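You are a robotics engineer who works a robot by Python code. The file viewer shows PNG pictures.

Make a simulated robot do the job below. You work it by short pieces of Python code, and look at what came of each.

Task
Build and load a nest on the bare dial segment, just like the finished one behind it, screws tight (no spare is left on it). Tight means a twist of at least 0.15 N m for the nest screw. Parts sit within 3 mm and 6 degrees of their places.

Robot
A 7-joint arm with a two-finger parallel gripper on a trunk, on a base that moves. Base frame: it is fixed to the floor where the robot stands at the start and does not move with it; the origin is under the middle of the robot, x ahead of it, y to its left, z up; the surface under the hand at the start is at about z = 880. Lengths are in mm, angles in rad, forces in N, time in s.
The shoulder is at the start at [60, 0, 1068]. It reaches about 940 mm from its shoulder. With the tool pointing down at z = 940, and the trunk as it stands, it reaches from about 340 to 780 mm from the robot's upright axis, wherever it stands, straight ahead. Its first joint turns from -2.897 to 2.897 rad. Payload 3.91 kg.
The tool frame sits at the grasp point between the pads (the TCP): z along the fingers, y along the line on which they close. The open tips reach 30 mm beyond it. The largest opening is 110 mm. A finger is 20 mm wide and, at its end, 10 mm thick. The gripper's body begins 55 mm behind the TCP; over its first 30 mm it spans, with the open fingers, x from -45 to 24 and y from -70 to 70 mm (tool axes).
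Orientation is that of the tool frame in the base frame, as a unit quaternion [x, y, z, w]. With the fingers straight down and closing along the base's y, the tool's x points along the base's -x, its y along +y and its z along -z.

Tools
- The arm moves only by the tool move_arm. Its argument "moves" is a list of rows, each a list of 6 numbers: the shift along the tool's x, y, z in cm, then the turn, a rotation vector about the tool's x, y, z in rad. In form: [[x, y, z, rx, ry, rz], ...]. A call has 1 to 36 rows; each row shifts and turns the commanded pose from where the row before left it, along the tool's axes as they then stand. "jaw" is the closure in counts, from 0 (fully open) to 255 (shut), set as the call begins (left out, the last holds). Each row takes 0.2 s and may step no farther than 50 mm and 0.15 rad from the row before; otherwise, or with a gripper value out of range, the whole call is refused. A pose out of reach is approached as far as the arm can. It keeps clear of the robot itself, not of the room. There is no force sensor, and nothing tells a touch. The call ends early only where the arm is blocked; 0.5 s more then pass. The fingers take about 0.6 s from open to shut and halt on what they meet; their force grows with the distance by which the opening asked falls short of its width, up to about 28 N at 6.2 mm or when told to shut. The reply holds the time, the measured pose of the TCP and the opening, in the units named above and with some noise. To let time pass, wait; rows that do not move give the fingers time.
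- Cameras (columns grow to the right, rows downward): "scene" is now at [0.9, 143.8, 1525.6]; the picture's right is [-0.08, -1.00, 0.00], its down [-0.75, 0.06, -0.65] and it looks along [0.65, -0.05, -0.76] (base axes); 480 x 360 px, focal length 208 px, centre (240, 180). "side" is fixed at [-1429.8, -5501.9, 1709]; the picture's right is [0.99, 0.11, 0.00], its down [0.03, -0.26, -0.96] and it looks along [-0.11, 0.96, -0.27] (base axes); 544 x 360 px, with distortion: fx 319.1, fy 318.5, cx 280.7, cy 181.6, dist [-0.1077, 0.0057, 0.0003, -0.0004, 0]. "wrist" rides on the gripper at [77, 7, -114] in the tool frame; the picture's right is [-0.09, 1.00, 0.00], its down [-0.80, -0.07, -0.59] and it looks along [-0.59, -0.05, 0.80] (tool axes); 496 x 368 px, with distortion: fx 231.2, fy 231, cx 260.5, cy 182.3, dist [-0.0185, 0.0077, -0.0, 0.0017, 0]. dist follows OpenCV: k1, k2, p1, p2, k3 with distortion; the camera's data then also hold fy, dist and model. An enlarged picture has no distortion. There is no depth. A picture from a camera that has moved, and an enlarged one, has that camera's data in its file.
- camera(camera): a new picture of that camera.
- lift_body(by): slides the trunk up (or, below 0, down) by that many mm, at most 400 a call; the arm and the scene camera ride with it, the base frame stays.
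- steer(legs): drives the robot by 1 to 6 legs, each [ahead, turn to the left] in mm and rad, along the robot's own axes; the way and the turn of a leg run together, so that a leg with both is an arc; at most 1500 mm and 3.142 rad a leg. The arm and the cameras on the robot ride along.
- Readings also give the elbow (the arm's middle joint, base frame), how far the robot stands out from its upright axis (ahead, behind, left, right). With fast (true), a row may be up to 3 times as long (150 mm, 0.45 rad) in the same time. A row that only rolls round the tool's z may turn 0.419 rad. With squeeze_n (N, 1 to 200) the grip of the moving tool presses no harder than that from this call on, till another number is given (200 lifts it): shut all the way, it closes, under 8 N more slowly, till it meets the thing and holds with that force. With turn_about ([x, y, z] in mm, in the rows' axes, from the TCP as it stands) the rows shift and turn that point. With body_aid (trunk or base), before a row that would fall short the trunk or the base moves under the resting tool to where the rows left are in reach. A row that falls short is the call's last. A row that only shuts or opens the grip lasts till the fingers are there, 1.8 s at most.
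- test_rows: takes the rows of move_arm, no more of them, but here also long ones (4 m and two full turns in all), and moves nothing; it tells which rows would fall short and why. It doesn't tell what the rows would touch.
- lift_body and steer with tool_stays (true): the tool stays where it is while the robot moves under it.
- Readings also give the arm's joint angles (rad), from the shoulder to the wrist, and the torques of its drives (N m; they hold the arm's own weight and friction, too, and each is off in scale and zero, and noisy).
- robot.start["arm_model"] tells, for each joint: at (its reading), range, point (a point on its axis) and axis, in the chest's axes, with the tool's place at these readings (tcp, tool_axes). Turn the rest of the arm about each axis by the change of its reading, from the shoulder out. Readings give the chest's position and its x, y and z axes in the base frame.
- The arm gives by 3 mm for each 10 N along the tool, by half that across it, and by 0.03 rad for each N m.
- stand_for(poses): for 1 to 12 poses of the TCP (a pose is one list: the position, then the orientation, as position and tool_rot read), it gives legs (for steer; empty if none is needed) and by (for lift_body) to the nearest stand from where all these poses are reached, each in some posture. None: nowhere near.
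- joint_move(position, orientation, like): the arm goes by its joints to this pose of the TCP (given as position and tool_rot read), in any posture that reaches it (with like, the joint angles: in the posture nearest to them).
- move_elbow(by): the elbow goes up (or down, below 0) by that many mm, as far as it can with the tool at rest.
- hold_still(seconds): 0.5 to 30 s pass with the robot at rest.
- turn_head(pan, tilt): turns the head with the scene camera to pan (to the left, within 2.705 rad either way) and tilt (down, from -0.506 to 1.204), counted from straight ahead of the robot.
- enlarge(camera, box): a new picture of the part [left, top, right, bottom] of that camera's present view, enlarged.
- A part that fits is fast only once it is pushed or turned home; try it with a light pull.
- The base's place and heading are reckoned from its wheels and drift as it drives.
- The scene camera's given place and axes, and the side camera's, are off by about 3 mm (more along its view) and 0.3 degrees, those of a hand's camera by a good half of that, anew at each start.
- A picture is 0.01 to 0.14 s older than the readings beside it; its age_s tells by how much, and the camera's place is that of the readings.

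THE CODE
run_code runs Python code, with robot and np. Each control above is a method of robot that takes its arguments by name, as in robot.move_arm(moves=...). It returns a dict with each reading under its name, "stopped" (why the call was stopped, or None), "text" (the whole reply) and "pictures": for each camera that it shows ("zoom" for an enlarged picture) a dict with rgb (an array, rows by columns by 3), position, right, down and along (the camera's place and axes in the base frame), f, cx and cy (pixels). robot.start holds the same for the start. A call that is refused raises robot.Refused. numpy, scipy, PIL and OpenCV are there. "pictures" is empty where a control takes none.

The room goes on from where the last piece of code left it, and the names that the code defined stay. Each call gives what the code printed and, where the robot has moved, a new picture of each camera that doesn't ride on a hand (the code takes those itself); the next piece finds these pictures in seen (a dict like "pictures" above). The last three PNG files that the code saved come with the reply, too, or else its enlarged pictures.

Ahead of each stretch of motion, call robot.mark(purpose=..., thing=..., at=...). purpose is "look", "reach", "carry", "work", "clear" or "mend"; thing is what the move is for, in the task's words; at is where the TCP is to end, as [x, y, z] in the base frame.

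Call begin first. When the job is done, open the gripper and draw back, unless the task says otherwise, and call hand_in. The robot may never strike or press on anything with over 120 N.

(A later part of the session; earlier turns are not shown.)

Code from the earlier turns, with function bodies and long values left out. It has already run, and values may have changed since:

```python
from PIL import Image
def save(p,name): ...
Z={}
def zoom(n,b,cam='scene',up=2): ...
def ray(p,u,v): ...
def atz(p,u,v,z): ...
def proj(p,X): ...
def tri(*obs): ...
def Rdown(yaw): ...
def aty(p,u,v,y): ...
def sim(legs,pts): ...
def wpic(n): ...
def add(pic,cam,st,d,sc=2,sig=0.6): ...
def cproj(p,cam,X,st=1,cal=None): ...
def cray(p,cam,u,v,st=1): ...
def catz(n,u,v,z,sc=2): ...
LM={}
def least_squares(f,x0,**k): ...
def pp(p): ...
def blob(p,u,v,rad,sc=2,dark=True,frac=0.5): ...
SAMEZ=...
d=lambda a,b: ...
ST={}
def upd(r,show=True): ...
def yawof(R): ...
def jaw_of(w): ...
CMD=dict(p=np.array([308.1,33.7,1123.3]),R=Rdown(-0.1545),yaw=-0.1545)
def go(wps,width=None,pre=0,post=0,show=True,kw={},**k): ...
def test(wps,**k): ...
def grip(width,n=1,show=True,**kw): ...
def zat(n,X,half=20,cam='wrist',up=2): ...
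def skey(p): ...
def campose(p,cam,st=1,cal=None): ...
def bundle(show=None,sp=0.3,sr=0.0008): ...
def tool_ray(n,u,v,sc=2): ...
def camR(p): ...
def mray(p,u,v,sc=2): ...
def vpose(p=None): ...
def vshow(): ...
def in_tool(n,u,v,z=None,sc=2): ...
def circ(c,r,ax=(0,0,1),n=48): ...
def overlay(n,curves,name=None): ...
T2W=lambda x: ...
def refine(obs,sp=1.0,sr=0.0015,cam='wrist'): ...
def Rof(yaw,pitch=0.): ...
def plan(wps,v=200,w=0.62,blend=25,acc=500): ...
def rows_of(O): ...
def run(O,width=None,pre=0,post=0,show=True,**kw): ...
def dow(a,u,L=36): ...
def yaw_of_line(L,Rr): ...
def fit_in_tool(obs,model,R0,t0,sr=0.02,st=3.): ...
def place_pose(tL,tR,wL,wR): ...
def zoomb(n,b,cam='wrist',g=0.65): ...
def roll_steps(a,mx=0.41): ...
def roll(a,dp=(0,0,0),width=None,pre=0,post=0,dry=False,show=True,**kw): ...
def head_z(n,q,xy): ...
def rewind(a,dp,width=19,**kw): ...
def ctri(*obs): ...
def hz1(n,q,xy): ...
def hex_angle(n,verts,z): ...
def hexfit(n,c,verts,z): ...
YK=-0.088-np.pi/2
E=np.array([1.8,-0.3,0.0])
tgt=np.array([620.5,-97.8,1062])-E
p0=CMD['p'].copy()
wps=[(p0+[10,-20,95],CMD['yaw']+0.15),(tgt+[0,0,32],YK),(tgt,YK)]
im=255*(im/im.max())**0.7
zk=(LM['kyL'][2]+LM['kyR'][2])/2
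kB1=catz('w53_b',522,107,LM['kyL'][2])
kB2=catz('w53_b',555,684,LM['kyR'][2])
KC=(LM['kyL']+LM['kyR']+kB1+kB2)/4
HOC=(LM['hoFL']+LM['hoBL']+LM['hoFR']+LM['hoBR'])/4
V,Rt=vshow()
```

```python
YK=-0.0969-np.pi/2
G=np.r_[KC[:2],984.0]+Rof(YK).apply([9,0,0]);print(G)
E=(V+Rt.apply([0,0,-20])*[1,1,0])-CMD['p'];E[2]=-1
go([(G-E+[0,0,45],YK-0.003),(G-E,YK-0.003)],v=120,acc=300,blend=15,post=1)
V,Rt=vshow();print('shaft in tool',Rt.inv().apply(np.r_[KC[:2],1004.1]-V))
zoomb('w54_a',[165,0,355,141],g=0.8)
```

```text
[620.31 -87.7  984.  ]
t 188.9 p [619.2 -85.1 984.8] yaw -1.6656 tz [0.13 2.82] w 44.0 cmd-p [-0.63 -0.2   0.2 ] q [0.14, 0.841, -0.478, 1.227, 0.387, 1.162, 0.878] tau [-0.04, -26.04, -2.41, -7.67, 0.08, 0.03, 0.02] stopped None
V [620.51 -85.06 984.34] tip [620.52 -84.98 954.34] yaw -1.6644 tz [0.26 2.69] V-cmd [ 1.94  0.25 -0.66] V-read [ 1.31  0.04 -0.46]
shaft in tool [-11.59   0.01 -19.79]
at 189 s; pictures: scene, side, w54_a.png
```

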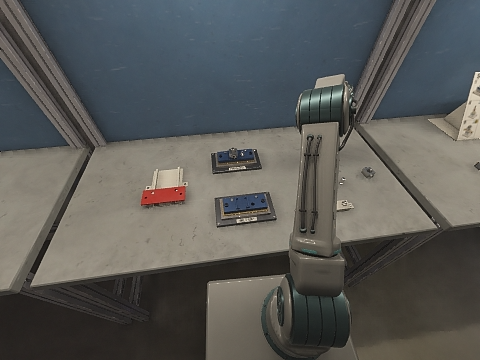

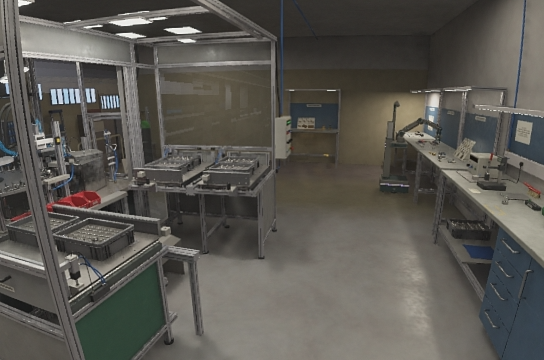

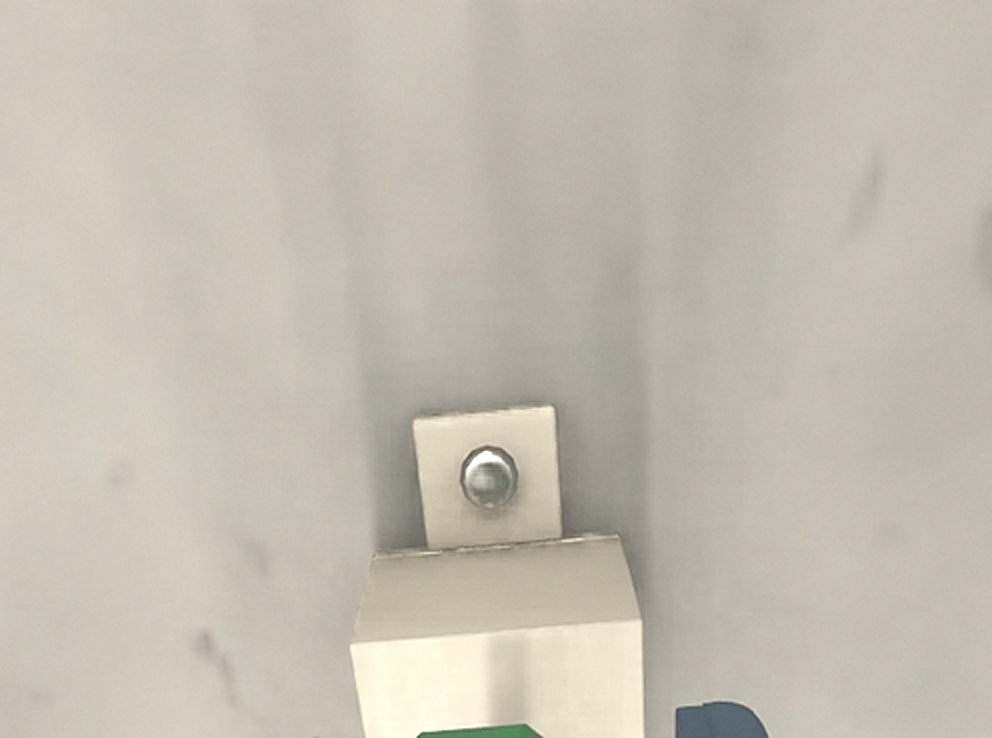

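```python
refine({'w54_a':dict(hoFL=(351,645),hoBL=(641,619),hoRiv=(489,480))})
V,Rt=vshow();t=Rt.inv().apply(np.r_[KC[:2],1004.1]-V);print('shaft in tool',t)
dv=Rt.apply([t[0]+9.3,t[1],0]);dv[2]=0
if np.linalg.norm(dv)>0.8: run(np.array([np.r_[CMD['p']+dv,CMD['yaw']]]))
grip(0,n=2)
V,Rt=vshow();KEYHOME=dict(cmd=CMD['p'].copy(),yaw=CMD['yaw'],read=ST['p'].copy(),V=V.copy())
zoomb('w55_a',[200,90,330,186.5],g=0.8)
robot.mark(purpose='carry',thing='hex key',at=[445,355,1030])
go([(CMD['p']+[0,0,52],CMD['yaw'])],v=50,acc=120)
V,Rt=vshow()
zoomb('w56_a',[200,90,330,186.5],g=0.8);zoomb('w56_b',[235,112,285,149],g=0.6)
```

```text
refine [ 0.58 -0.15 -0.13] [0.17 0.17 0.35] res [ 0.  -0.3  0.   0.3  0.  -0.1]
V [621.15 -84.95 984.34] tip [621.17 -84.87 954.34] yaw -1.6646 tz [0.62 2.8 ] V-cmd [ 2.57  0.35 -0.66] V-read [ 1.95  0.15 -0.46]
shaft in tool [-11.75  -0.6  -19.8 ]
t 189.4 p [617.5 -87.4 984.3] yaw -1.6656 tz [0.13 2.82] w 44.0 cmd-p [ 0.25 -0.29  0.7 ] q [0.145, 0.841, -0.478, 1.227, 0.387, 1.162, 0.873] tau [0.57, -24.79, -2.15, -8.13, 0.22, 0.09, -0.02] stopped None
t 190.4 p [617.7 -87.2 984.2] yaw -1.6656 tz [0.13 2.82] w 16.6 cmd-p [ 0.05 -0.49  0.8 ] q [0.145, 0.841, -0.478, 1.225, 0.386, 1.164, 0.873] tau [0.25, -25.4, -2.03, -7.67, 0.1, -0.01, 0.04] stopped None
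V [619.08 -87.48 983.73] tip [619.1  -87.36 953.73] yaw -1.6651 tz [0.48 4.13] V-cmd [ 1.34  0.21 -1.27] V-read [ 1.38 -0.28 -0.47]
t 192.4 p [ 617.9  -88.5 1036.7] yaw -1.6656 tz [0.13 2.82] w 16.6 cmd-p [-0.15  0.81  0.3 ] q [0.148, 0.794, -0.492, 1.155, 0.363, 1.274, 0.892] tau [0.3, -24.98, -1.88, -8.45, 0.14, 0.08, 0.06] stopped None
V [ 618.61  -88.29 1035.18] tip [ 618.66  -88.19 1005.18] yaw -1.6652 tz [1.65 3.19] V-cmd [ 0.86 -0.6  -1.82] V-read [ 0.71  0.21 -1.52]
at 192 s; pictures: scene, side, w55_a.png, w56_a.png, w56_b.png
```

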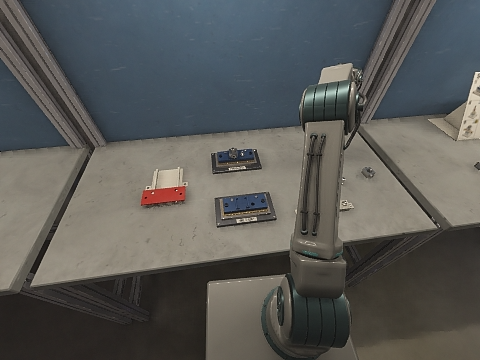

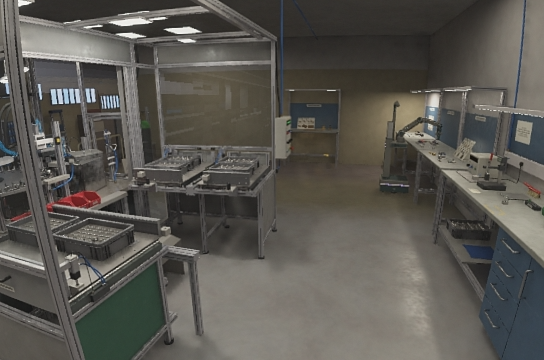

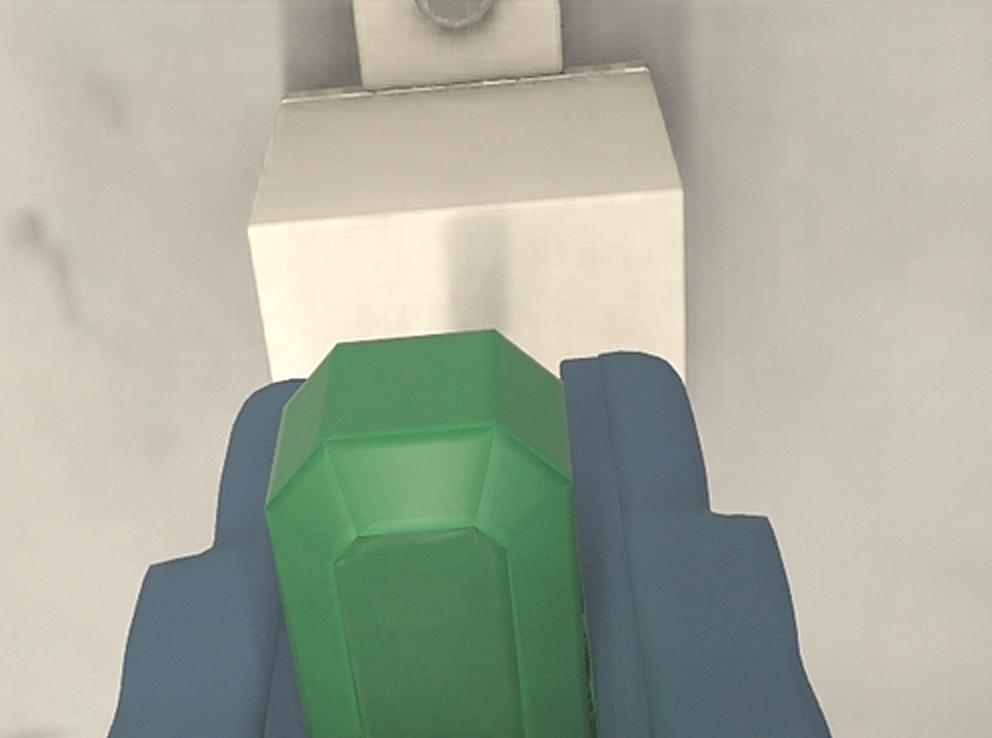

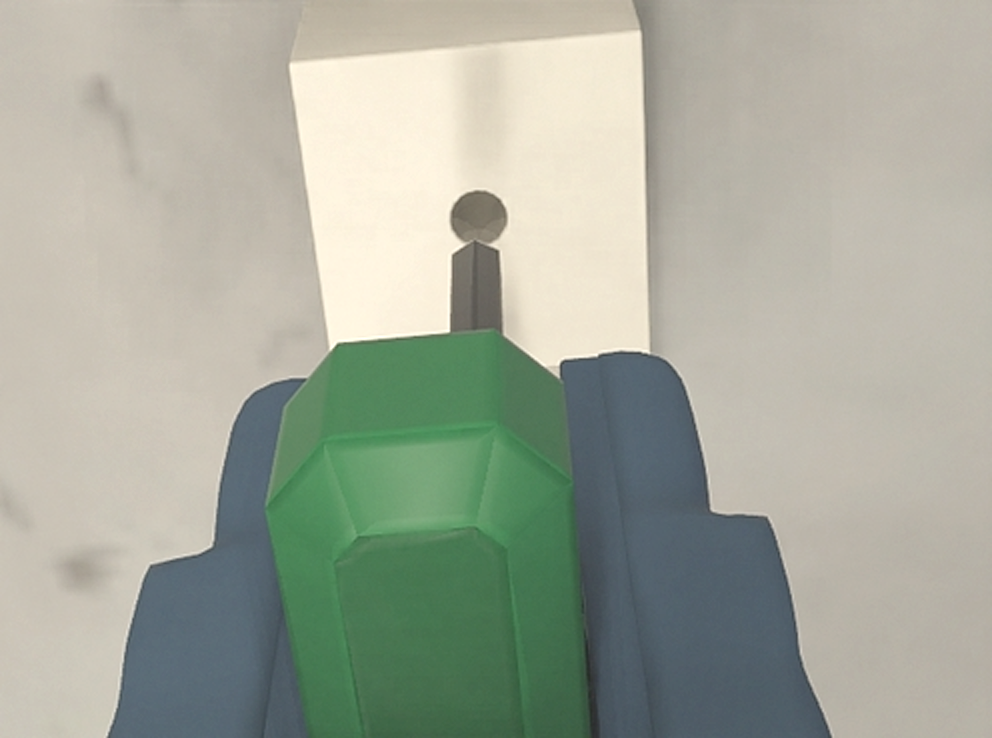

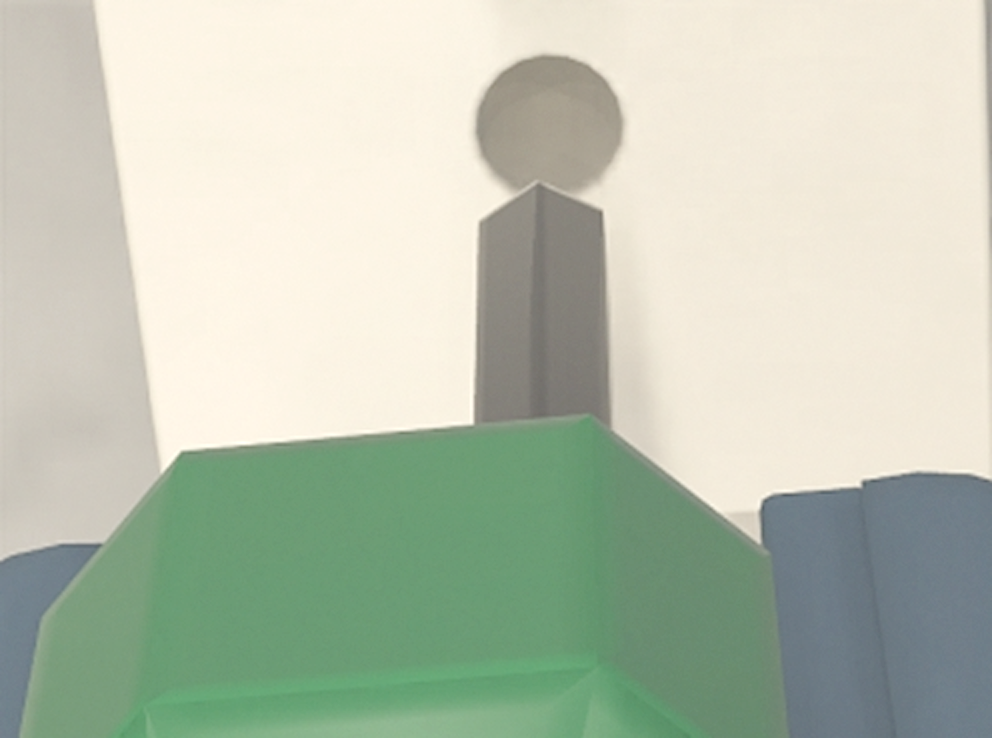

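```python
refine({'w56_a':dict(hoFL=(289,63),hoBL=(640,29))})
V,Rt=vshow()
print('holder hole',catz('w56_b',549,125,923.5),np.linalg.norm(catz('w56_b',476,125,923.5)-catz('w56_b',623,125,923.5)))
for z in (94,96,98,100,102): print(z,[in_tool('w56_b',*q,z) for q in [(539,181),(480,222),(603,210)]])
print([in_tool('w56_a',*q,z) for q,z in [((336,344),-13),((494,329),-13),((327,438),-26.2),((497,424),-26.2)]])
print([in_tool('w56_b',*q,z) for q,z in [((474,424),70),((610,424),70)]])
```

```text
refine [0.66 0.7  0.1 ] [-0.35  0.16  0.54] res [-0.1 -0.3  0.1  0.4]
V [ 619.16  -89.06 1035.55] tip [ 619.22  -88.98 1005.55] yaw -1.6655 tz [2.03 2.77] V-cmd [ 1.41 -1.37 -1.45] V-read [ 1.26 -0.56 -1.15]
holder hole [619.66 -96.83 923.5 ] 7.381025236552587
94 [array([-3.81,  0.77, 94.  ]), array([-5.55, -2.14, 94.  ]), array([-5.48,  3.63, 94.  ])]
96 [array([-4.59,  0.72, 96.  ]), array([-6.35, -2.23, 96.  ]), array([-6.28,  3.6 , 96.  ])]
98 [array([-5.38,  0.66, 98.  ]), array([-7.15, -2.31, 98.  ]), array([-7.08,  3.58, 98.  ])]
100 [array([ -6.16,   0.61, 100.  ]), array([ -7.95,  -2.39, 100.  ]), array([ -7.88,   3.55, 100.  ])]
102 [array([ -6.95,   0.56, 102.  ]), array([ -8.75,  -2.47, 102.  ]), array([ -8.68,   3.52, 102.  ])]
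[array([ 32.36,  -5.18, -13.  ]), array([ 32.48,   4.35, -13.  ]), array([ 32.95,  -4.83, -26.2 ]), array([ 32.96,   4.35, -26.2 ])]
[array([-4.82, -2.23, 70.  ]), array([-5.34,  3.52, 70.  ])]
at 192 s; pictures: none, as the robot has not moved
```

```python
KT=np.array([-9.2,0.6,99.]);YL=np.radians(35.0)
E=np.array([1.9,0.3,0.3]);tgt=np.r_[LM['hSL'][:2],934+6]-Rof(YL).apply(KT)-E;p0=CMD['p'].copy();print(tgt)
wps=[(p0+[0,0,35],CMD['yaw']+0.05),(tgt+[0,0,30],YL),(tgt,YL)]
test(wps,blend=[25,26],v=190,w=0.7,acc=300)
go(wps,blend=[25,26],v=190,w=0.7,acc=300,post=1)
V,Rt=vshow()
zoomb('w57_b',[235,112,285,149],g=0.6);zoomb('w57_a',[150,40,350,188.4],g=0.8);zoomb('s57',[216.5,190,242.5,209.5],'scene',g=0.6)
```

```text
[ 438.65  340.25 1038.7 ]
every row is in reach
t 197.1 p [ 437.5  341.  1036.9] yaw 0.6138 tz [ 2.51 -1.3 ] w 16.6 cmd-p [ 1.15 -0.75  1.8 ] q [-0.36, 0.098, 0.058, 2.187, -0.01, 0.857, -0.346] tau [0.35, -11.67, 0.72, -7.82, 0.05, -0.01, 0.03] stopped None
V [ 440.34  340.11 1035.51] tip [ 440.35  340.04 1005.51] yaw 0.6140 tz [ 0.53 -2.1 ] V-cmd [ 1.69 -0.15 -3.19] V-read [ 2.84 -0.89 -1.39]
at 197 s; pictures: scene, side, w57_b.png, w57_a.png, s57.png
```

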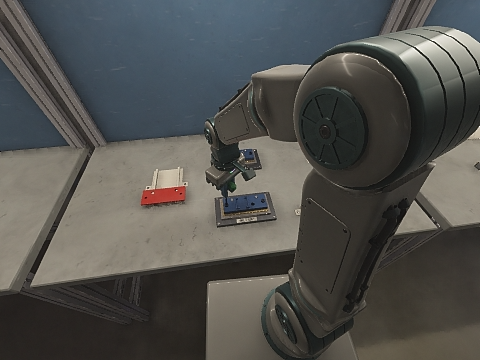

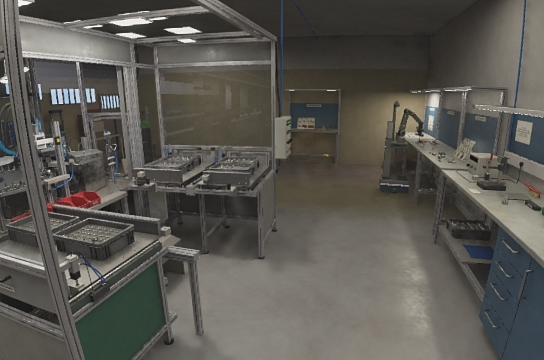

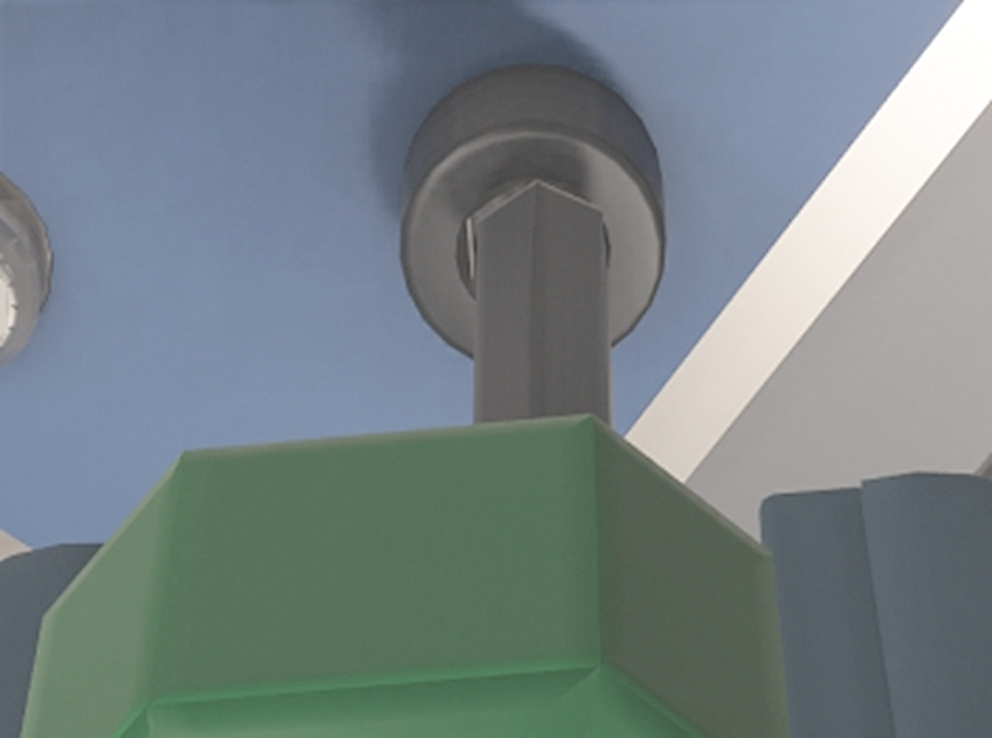

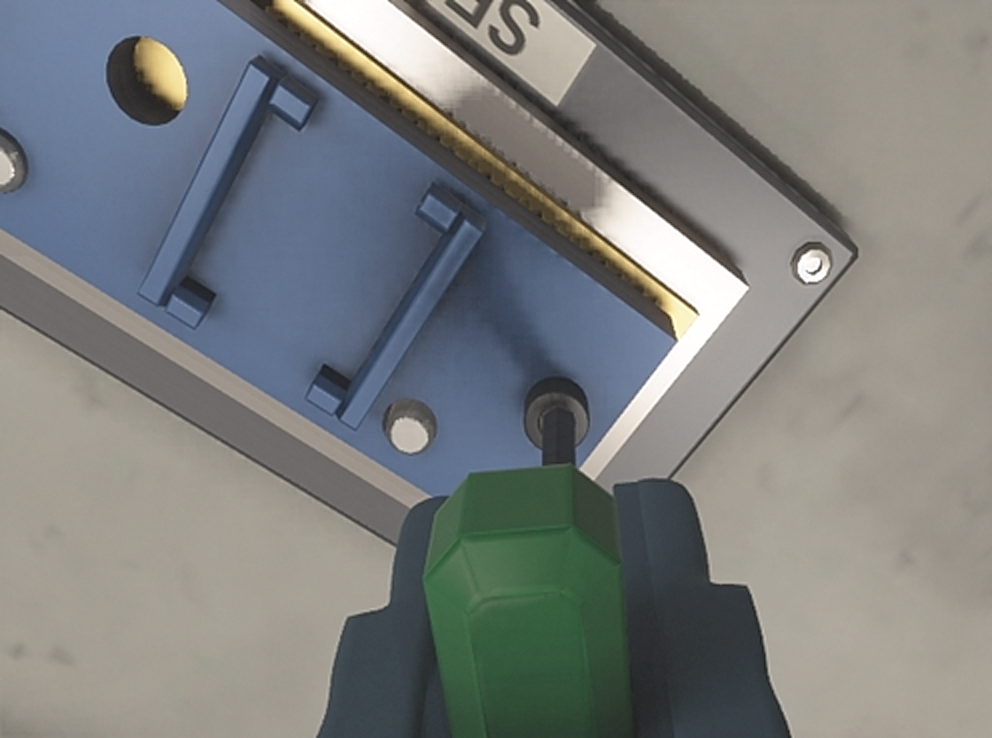

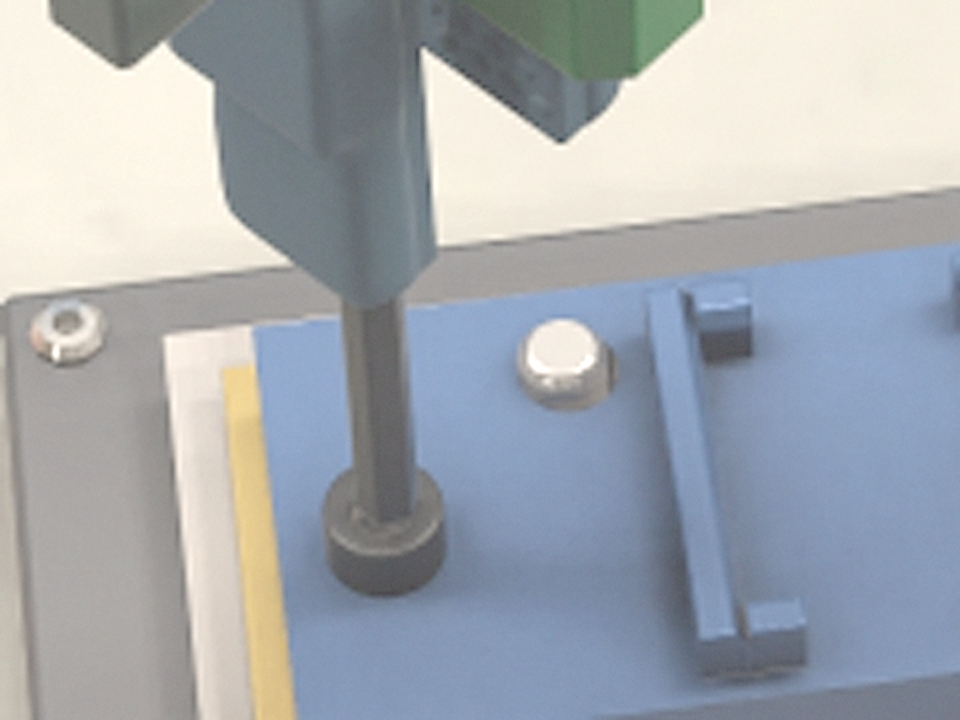

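```python
LM['HL']=np.r_[LM['hSL'][:2],933.9];LM['HR']=np.r_[LM['hSR'][:2],933.6]
refine({'w57_a':dict(gFL=(749,287),nFL=(678,341),nF=(147,80)),'w57_b':dict(HL=(533,247))})
V,Rt=vshow()
def hexpts(c,r,ang,ax=None): return [np.array(c)+r*np.array([np.cos(ang+k*np.pi/3),np.sin(ang+k*np.pi/3),0]) for k in range(7)]
def keytip(z): 
    a=in_tool('w56_b',539,181,z);l=in_tool('w56_b',480,222,z);r=in_tool('w56_b',603,210,z);return np.array([((a[0]-3.4)+(l[0]+r[0])/2-1.7)/2,(l[1]+r[1])/2,z])
for z in (97,99,101): print(z,keytip(z),T2W(keytip(z))-LM['HL'],cproj(Z['s57'],'scene',T2W(keytip(z)))*2)
print(cproj(Z['s57'],'scene',LM['HL'])*2)
KT=keytip(99.)
cs=[hexpts(T2W(KT),3.4,yawof(Rt)),circ(LM['HL'],6.5),hexpts(LM['HL'],3.62,np.radians(34.5))]
overlay('s57',cs);overlay('w57_b',cs)
```

```text
refine [ 0.86 -0.12 -0.75] [ 0.52  0.72 -1.34] res [-0.2 -0.6 -0.5  0.3 -0.6  0.3  0.4 -0. ]
V [ 439.34  340.63 1036.  ] tip [ 439.34  340.55 1006.  ] yaw 0.6155 tz [ 0.18 -2.54] V-cmd [ 0.68  0.38 -2.7 ] V-read [ 1.84 -0.37 -0.9 ]
97 [-8.4   0.66 97.  ] [-1.91 -0.55  5.09] [389.23 492.8 ]
99 [-9.19  0.61 99.  ] [-1.24 -0.14  3.09] [385.1  499.01]
101 [ -9.98   0.55 101.  ] [-0.56  0.27  1.08] [381.   505.18]
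[382.92 506.2 ]
at 197 s; pictures: s57_o.png, w57_b_o.png
```

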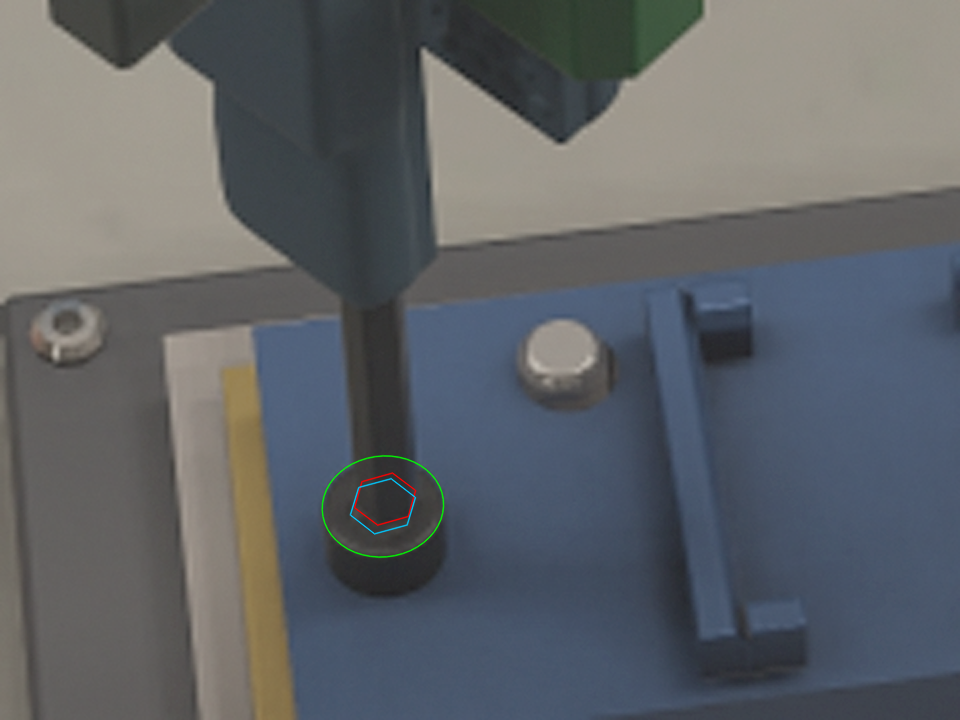

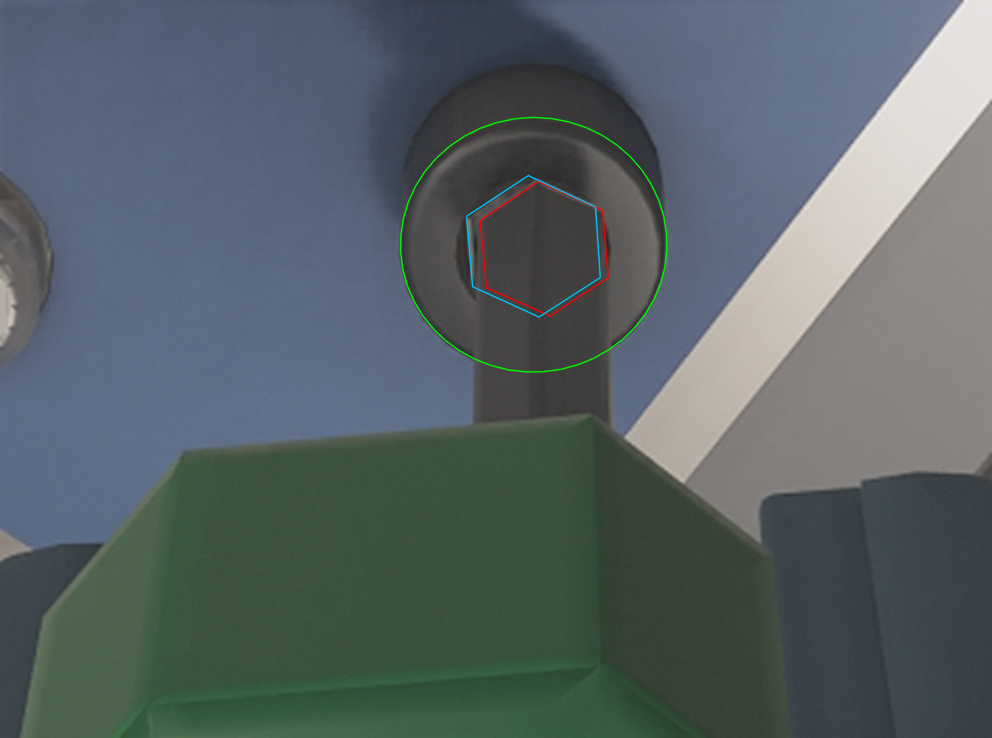

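```python
KT=keytip(98.)
p0=CMD['p'].copy()
run(np.array([np.r_[p0+[1.0,0.2,-1.2],YL],np.r_[p0+[1.5,0.3,-3.0],YL]]),post=1)
V,Rt=vshow()
zoomb('w58_b',[235,112,285,149],g=0.6);zoomb('s58',[216.5,190,242.5,209.5],'scene',g=0.6)
```

```text
t 197.9 p [ 440.6  341.5 1033.6] yaw 0.6138 tz [ 2.51 -1.3 ] w 16.6 cmd-p [-0.45 -0.95  2.1 ] q [-0.358, 0.108, 0.058, 2.183, -0.01, 0.85, -0.347] tau [0.45, -11.9, 0.91, -7.04, 0.04, -0.05, -0.02] stopped None
V [ 441.81  340.95 1033.23] tip [ 441.86  340.92 1003.23] yaw 0.6156 tz [ 1.7 -0.9] V-cmd [ 1.66  0.4  -2.47] V-read [ 1.21 -0.55 -0.37]
at 198 s; pictures: scene, side, w58_b.png, s58.png
```

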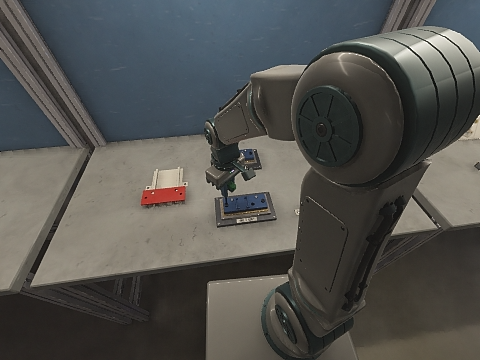

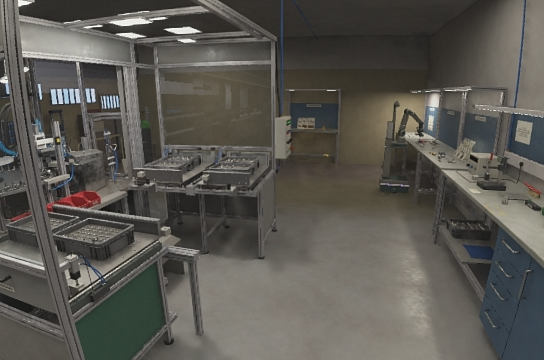

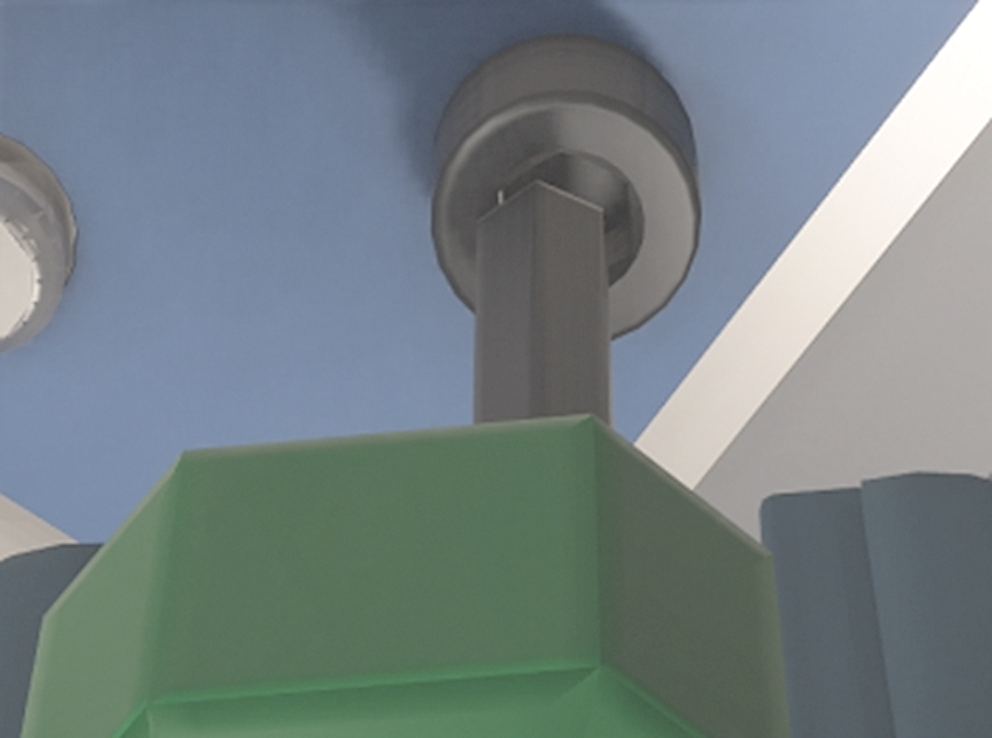

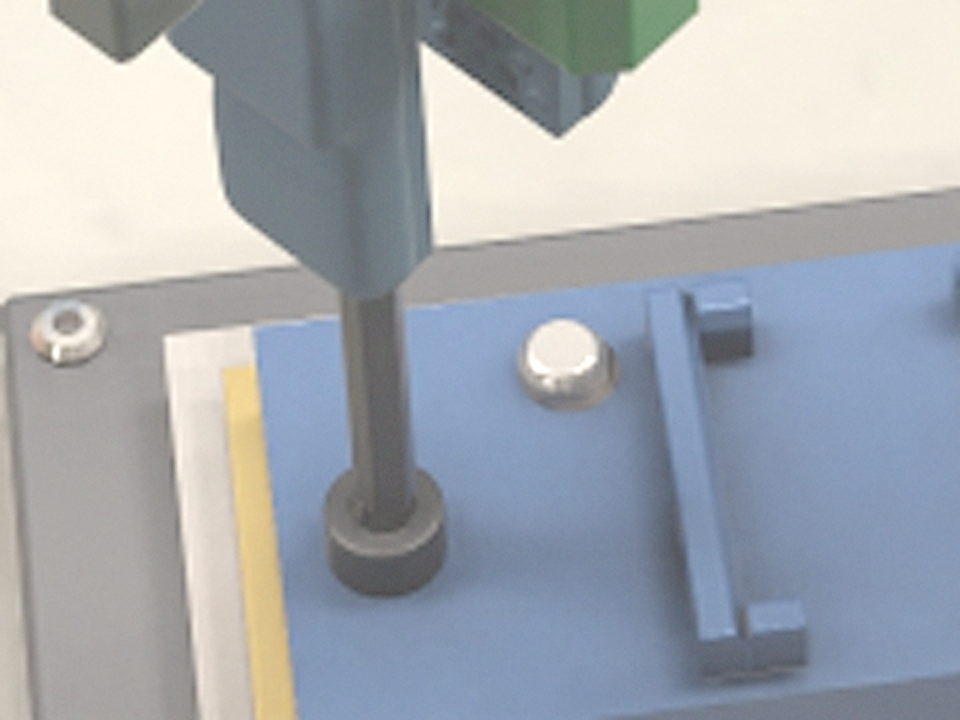

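```python
p0=CMD['p'].copy()
run(np.array([np.r_[p0+[-1.2,0.2,0],YL],np.r_[p0+[-1.3,0.2,-0.7],YL]]),post=1)
V,Rt=vshow()
zoomb('w59_b',[235,112,285,149],g=0.6);zoomb('s59',[216.5,190,242.5,209.5],'scene',g=0.6)
```

```text
t 198.6 p [ 438.9  339.8 1033.3] yaw 0.6138 tz [ 2.51 -1.3 ] w 16.6 cmd-p [-0.05  0.95  1.7 ] q [-0.36, 0.106, 0.058, 2.185, -0.012, 0.848, -0.346] tau [-0.05, -11.44, 0.97, -7.0, 0.12, -0.08, 0.08] stopped None
V [ 440.97  341.09 1033.78] tip [ 441.01  341.03 1003.78] yaw 0.6135 tz [ 1.49 -1.99] V-cmd [ 2.11  0.33 -1.22] V-read [2.07 1.29 0.48]
at 199 s; pictures: scene, side, w59_b.png, s59.png
```

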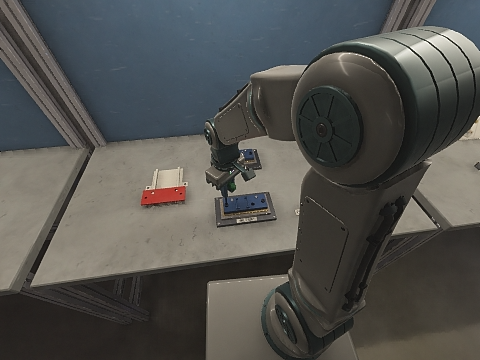

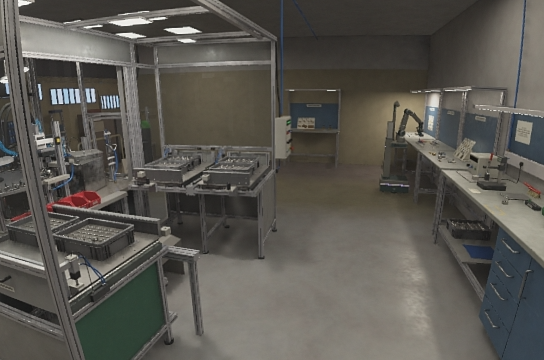

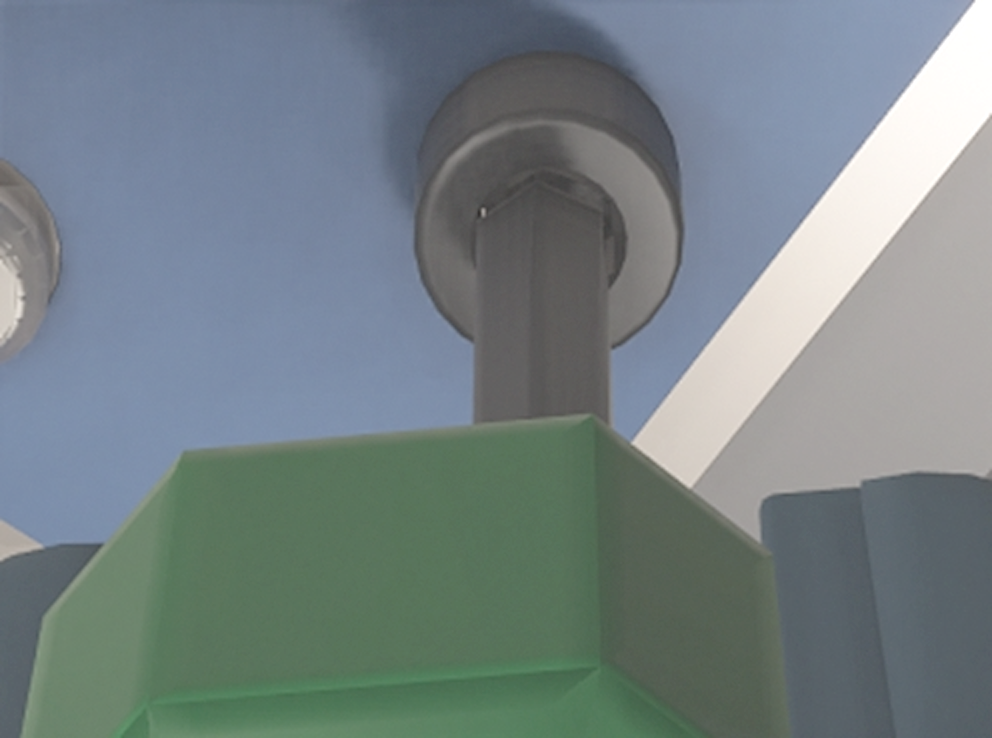

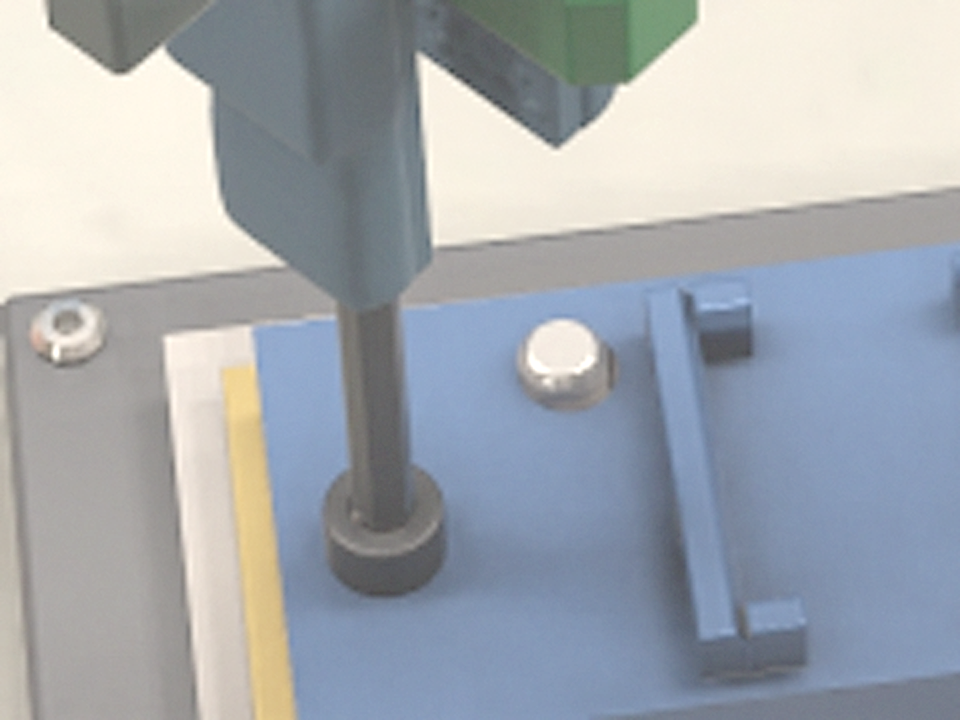

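```python
p0=CMD['p']+[-0.2,0.1,0]
run(np.array([np.r_[p0+[0,0,-h],YL] for h in (0.8,2,3.5,5,6)]),post=1)
V,Rt=vshow()
zoomb('w60_b',[235,112,285,149],g=0.6);zoomb('s60',[216.5,190,242.5,209.5],'scene',g=0.6)
```

```text
t 199.9 p [ 439.4  340.3 1028.2] yaw 0.6138 tz [ 3.12 -3.21] w 16.6 cmd-p [-0.75  0.55  0.8 ] q [-0.36, 0.113, 0.059, 2.194, -0.014, 0.833, -0.342] tau [0.36, -11.78, 1.09, -6.71, 0.16, 0.04, 0.0] stopped None
V [ 441.27  340.53 1028.89] tip [441.32 340.48 998.89] yaw 0.6138 tz [ 1.65 -1.8 ] V-cmd [ 2.62 -0.32 -0.11] V-read [1.87 0.23 0.69]
at 200 s; pictures: scene, side, w60_b.png, s60.png
```

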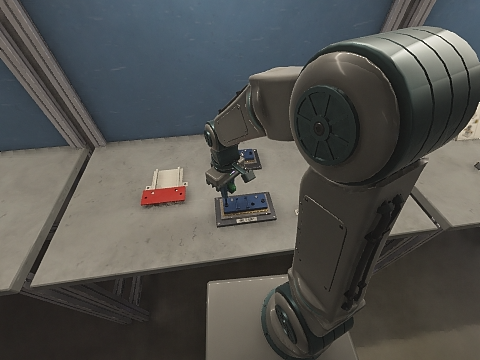

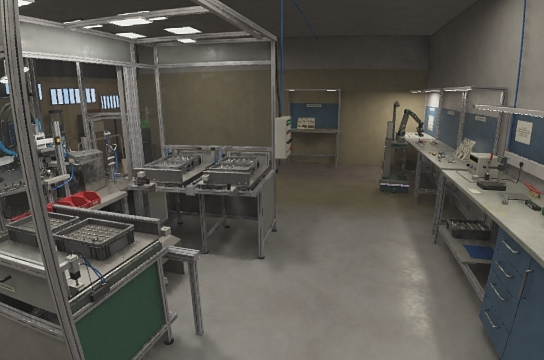

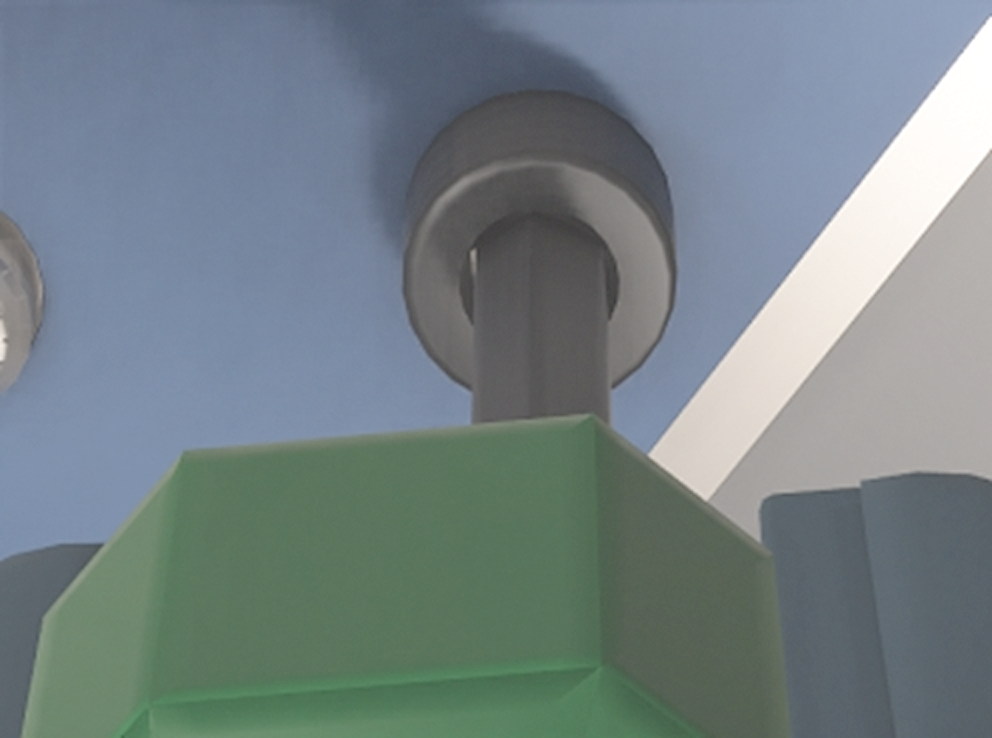

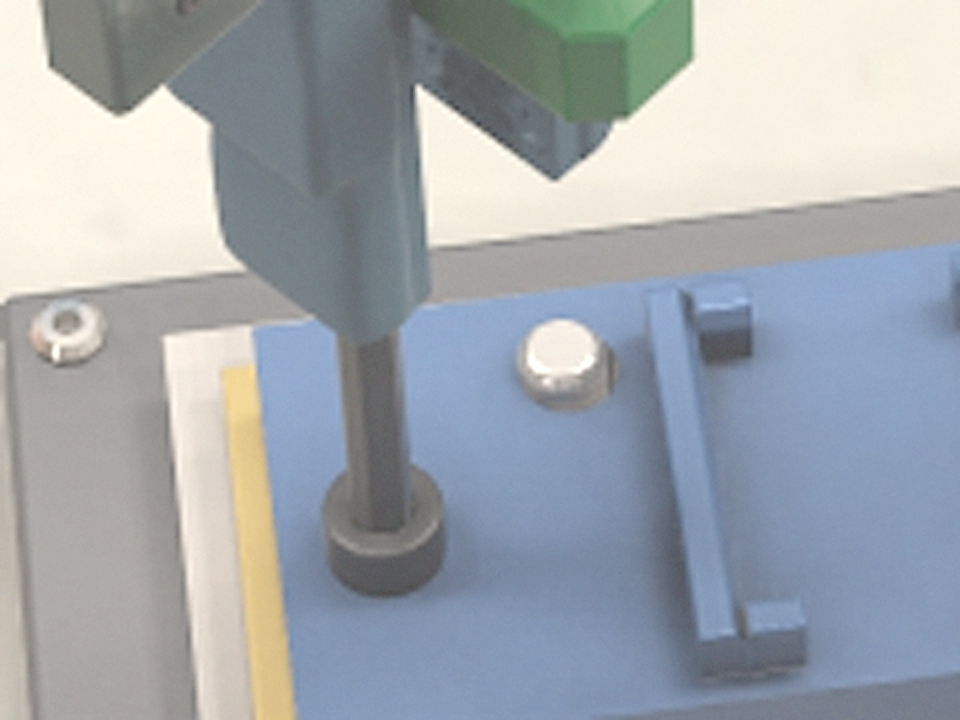

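```python
def key_turn(a,dz=0.,show=False):
    n=int(np.ceil(abs(a)/0.14));k=np.r_[KT[:2],0];ax=CMD['p']+Rof(CMD['yaw']).apply(k)
    O=[np.r_[ax-Rof(CMD['yaw']-a*i/n).apply(k)+[0,0,dz*i/n],CMD['yaw']-a*i/n] for i in range(1,n+1)]
    r=run(np.array(O),show=show);print('yaw cmd %.3f meas %.3f'%(CMD['yaw'],yawof(ST['R'])),'tau7',r['joint torques'][6],'tau5,6',r['joint torques'][4:6],'w',r['width'],'cmd-p',CMD['p']-ST['p'],r['stopped']);return r
robot.mark(purpose='work',thing='first nest screw (tighten with the hex key)',at=[439,350,1027])
r=key_turn(0.42,-0.8);tot=0.42
while tot<2.9:
    t7=r['joint torques'][6]
    if t7>0.42 or r['width']>17.6 or r['stopped']: break
    a=0.28 if t7<0.14 else 0.14
    r=key_turn(a,-0.2*a);tot+=a
print(tot)
zoomb('w61_a',[200,90,330,186.5],g=0.7)
```

```text
yaw cmd 0.191 meas 0.194 tau7 -0.04 tau5,6 [0.0, 0.09] w 16.6 cmd-p [ 0.18 -0.07 -1.4 ] None
yaw cmd -0.089 meas -0.090 tau7 -0.01 tau5,6 [0.23, 0.31] w 16.6 cmd-p [-0.42 -1.43 -0.96] None
yaw cmd -0.369 meas -0.362 tau7 0.07 tau5,6 [0.14, 0.05] w 16.6 cmd-p [-0.44 -1.1  -0.01] None
yaw cmd -0.649 meas -0.645 tau7 0.2 tau5,6 [0.04, 0.47] w 16.6 cmd-p [-0.4   0.33 -1.17] None
yaw cmd -0.789 meas -0.780 tau7 0.2 tau5,6 [0.07, 0.13] w 16.6 cmd-p [-1.45  0.21 -0.8 ] None
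yaw cmd -0.929 meas -0.929 tau7 0.21 tau5,6 [0.17, 0.22] w 16.6 cmd-p [-0.18  0.28 -1.42] None
yaw cmd -1.069 meas -1.063 tau7 0.28 tau5,6 [0.14, 0.19] w 16.6 cmd-p [ 0.11 -0.68 -1.65] None
yaw cmd -1.209 meas -1.199 tau7 0.24 tau5,6 [0.4, 0.28] w 16.6 cmd-p [ 0.09  0.42 -0.98] None
yaw cmd -1.349 meas -1.338 tau7 0.27 tau5,6 [0.48, 0.31] w 16.6 cmd-p [-0.16 -1.94 -0.81] None
yaw cmd -1.489 meas -1.477 tau7 0.4 tau5,6 [0.14, 0.47] w 16.6 cmd-p [-0.26 -0.07 -1.04] None
yaw cmd -1.629 meas -1.610 tau7 0.39 tau5,6 [0.29, 0.59] w 16.6 cmd-p [-0.53 -0.37 -0.36] None
yaw cmd -1.769 meas -1.749 tau7 0.49 tau5,6 [0.21, 0.64] w 16.6 cmd-p [ 0.1  -1.14 -1.59] None
2.380000000000001
at 208 s; pictures: scene, side, w61_a.png
```

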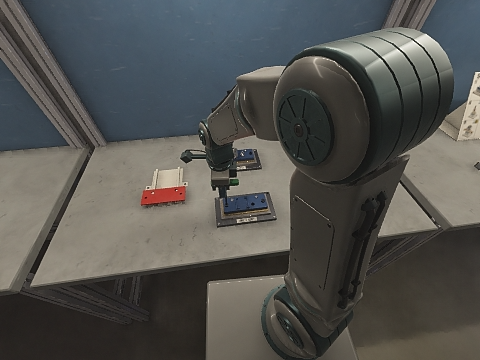

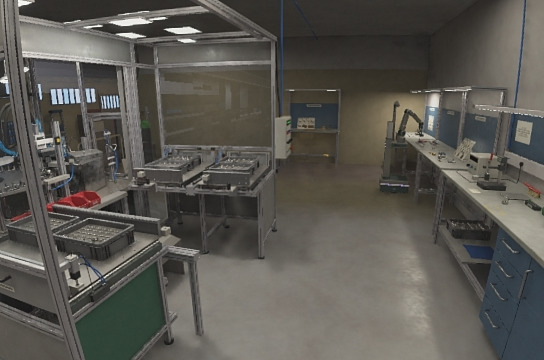

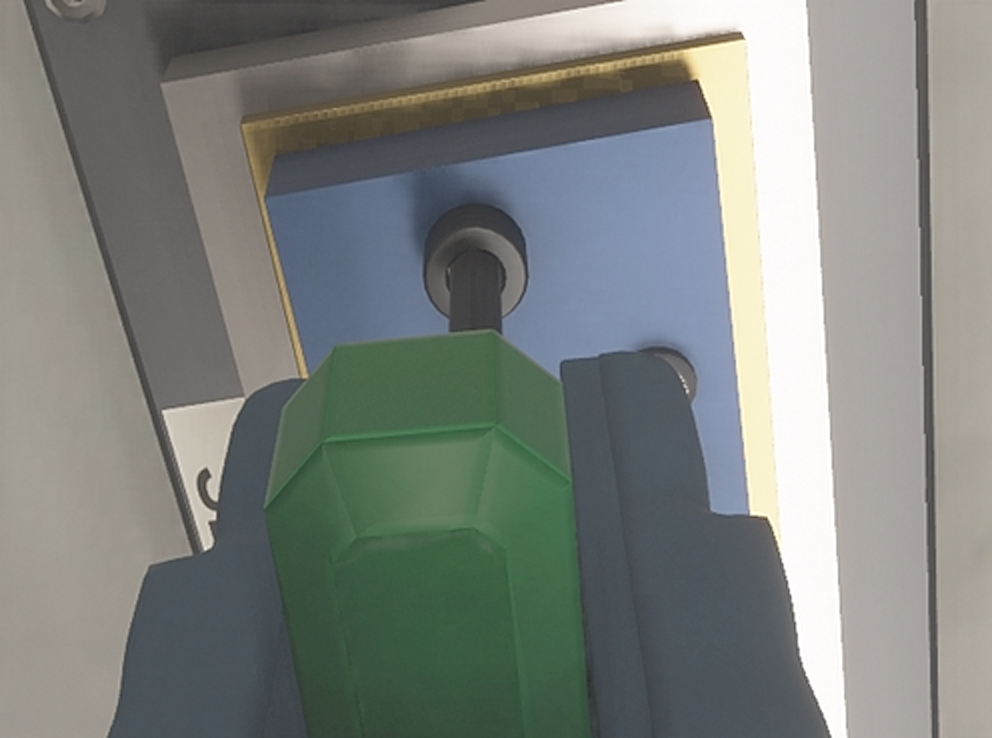

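```python
key_turn(-0.05,0.8)
robot.mark(purpose='carry',thing='hex key',at=[434,228,1030])
YRt=np.radians(37.3-120)-0.003
E=np.array([1.9,0.2,-1.0]);tgt=LM['HR']+[0,0,3.0]-Rof(YRt).apply(KT)-E;p0=CMD['p'].copy();y0=CMD['yaw'];print(tgt)
run(np.array([np.r_[p0+[0,0,h],y0] for h in (2,6,11)]))
p0=CMD['p'].copy()
go([(p0+[0,0,14],y0),(tgt+[0,0,17],YRt),(tgt,YRt)],blend=[12,12],v=130,acc=250,post=1)
V,Rt=vshow()
zoomb('w62_b',[235,112,285,149],g=0.6);zoomb('w62_a',[150,20,370,183.2],g=0.8);zoomb('s62',[248,188,274,207.5],'scene',g=0.6)
```

```text
yaw cmd -1.719 meas -1.724 tau7 0.14 tau5,6 [-0.25, 0.52] w 16.6 cmd-p [-0.13 -0.69  0.11] None
[ 431.81  227.17 1035.6 ]
t 209.7 p [ 445.5  353.5 1037.5] yaw -1.7209 tz [ 2.61 -3.03] w 16.6 cmd-p [0.67 1.71 2.11] q [-0.55, 0.124, -0.113, 2.149, 0.016, 0.869, 1.993] tau [-0.04, -11.9, 0.88, -7.43, 0.0, 0.0, 0.04] stopped None
t 211.9 p [ 432.9  226.7 1033.7] yaw -1.4476 tz [ 0.17 -2.82] w 16.6 cmd-p [-1.09  0.47  1.9 ] q [-0.339, 0.065, -0.25, 2.241, 0.016, 0.838, 1.374] tau [0.16, -11.35, 0.49, -6.98, 0.02, -0.01, 0.06] stopped None
V [ 433.51  225.43 1033.29] tip [ 433.52  225.3  1003.29] yaw -1.4476 tz [ 0.31 -4.37] V-cmd [ 1.7  -1.74 -2.31] V-read [ 0.61 -1.27 -0.41]
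at 212 s; pictures: scene, side, w62_b.png, w62_a.png, s62.png
```

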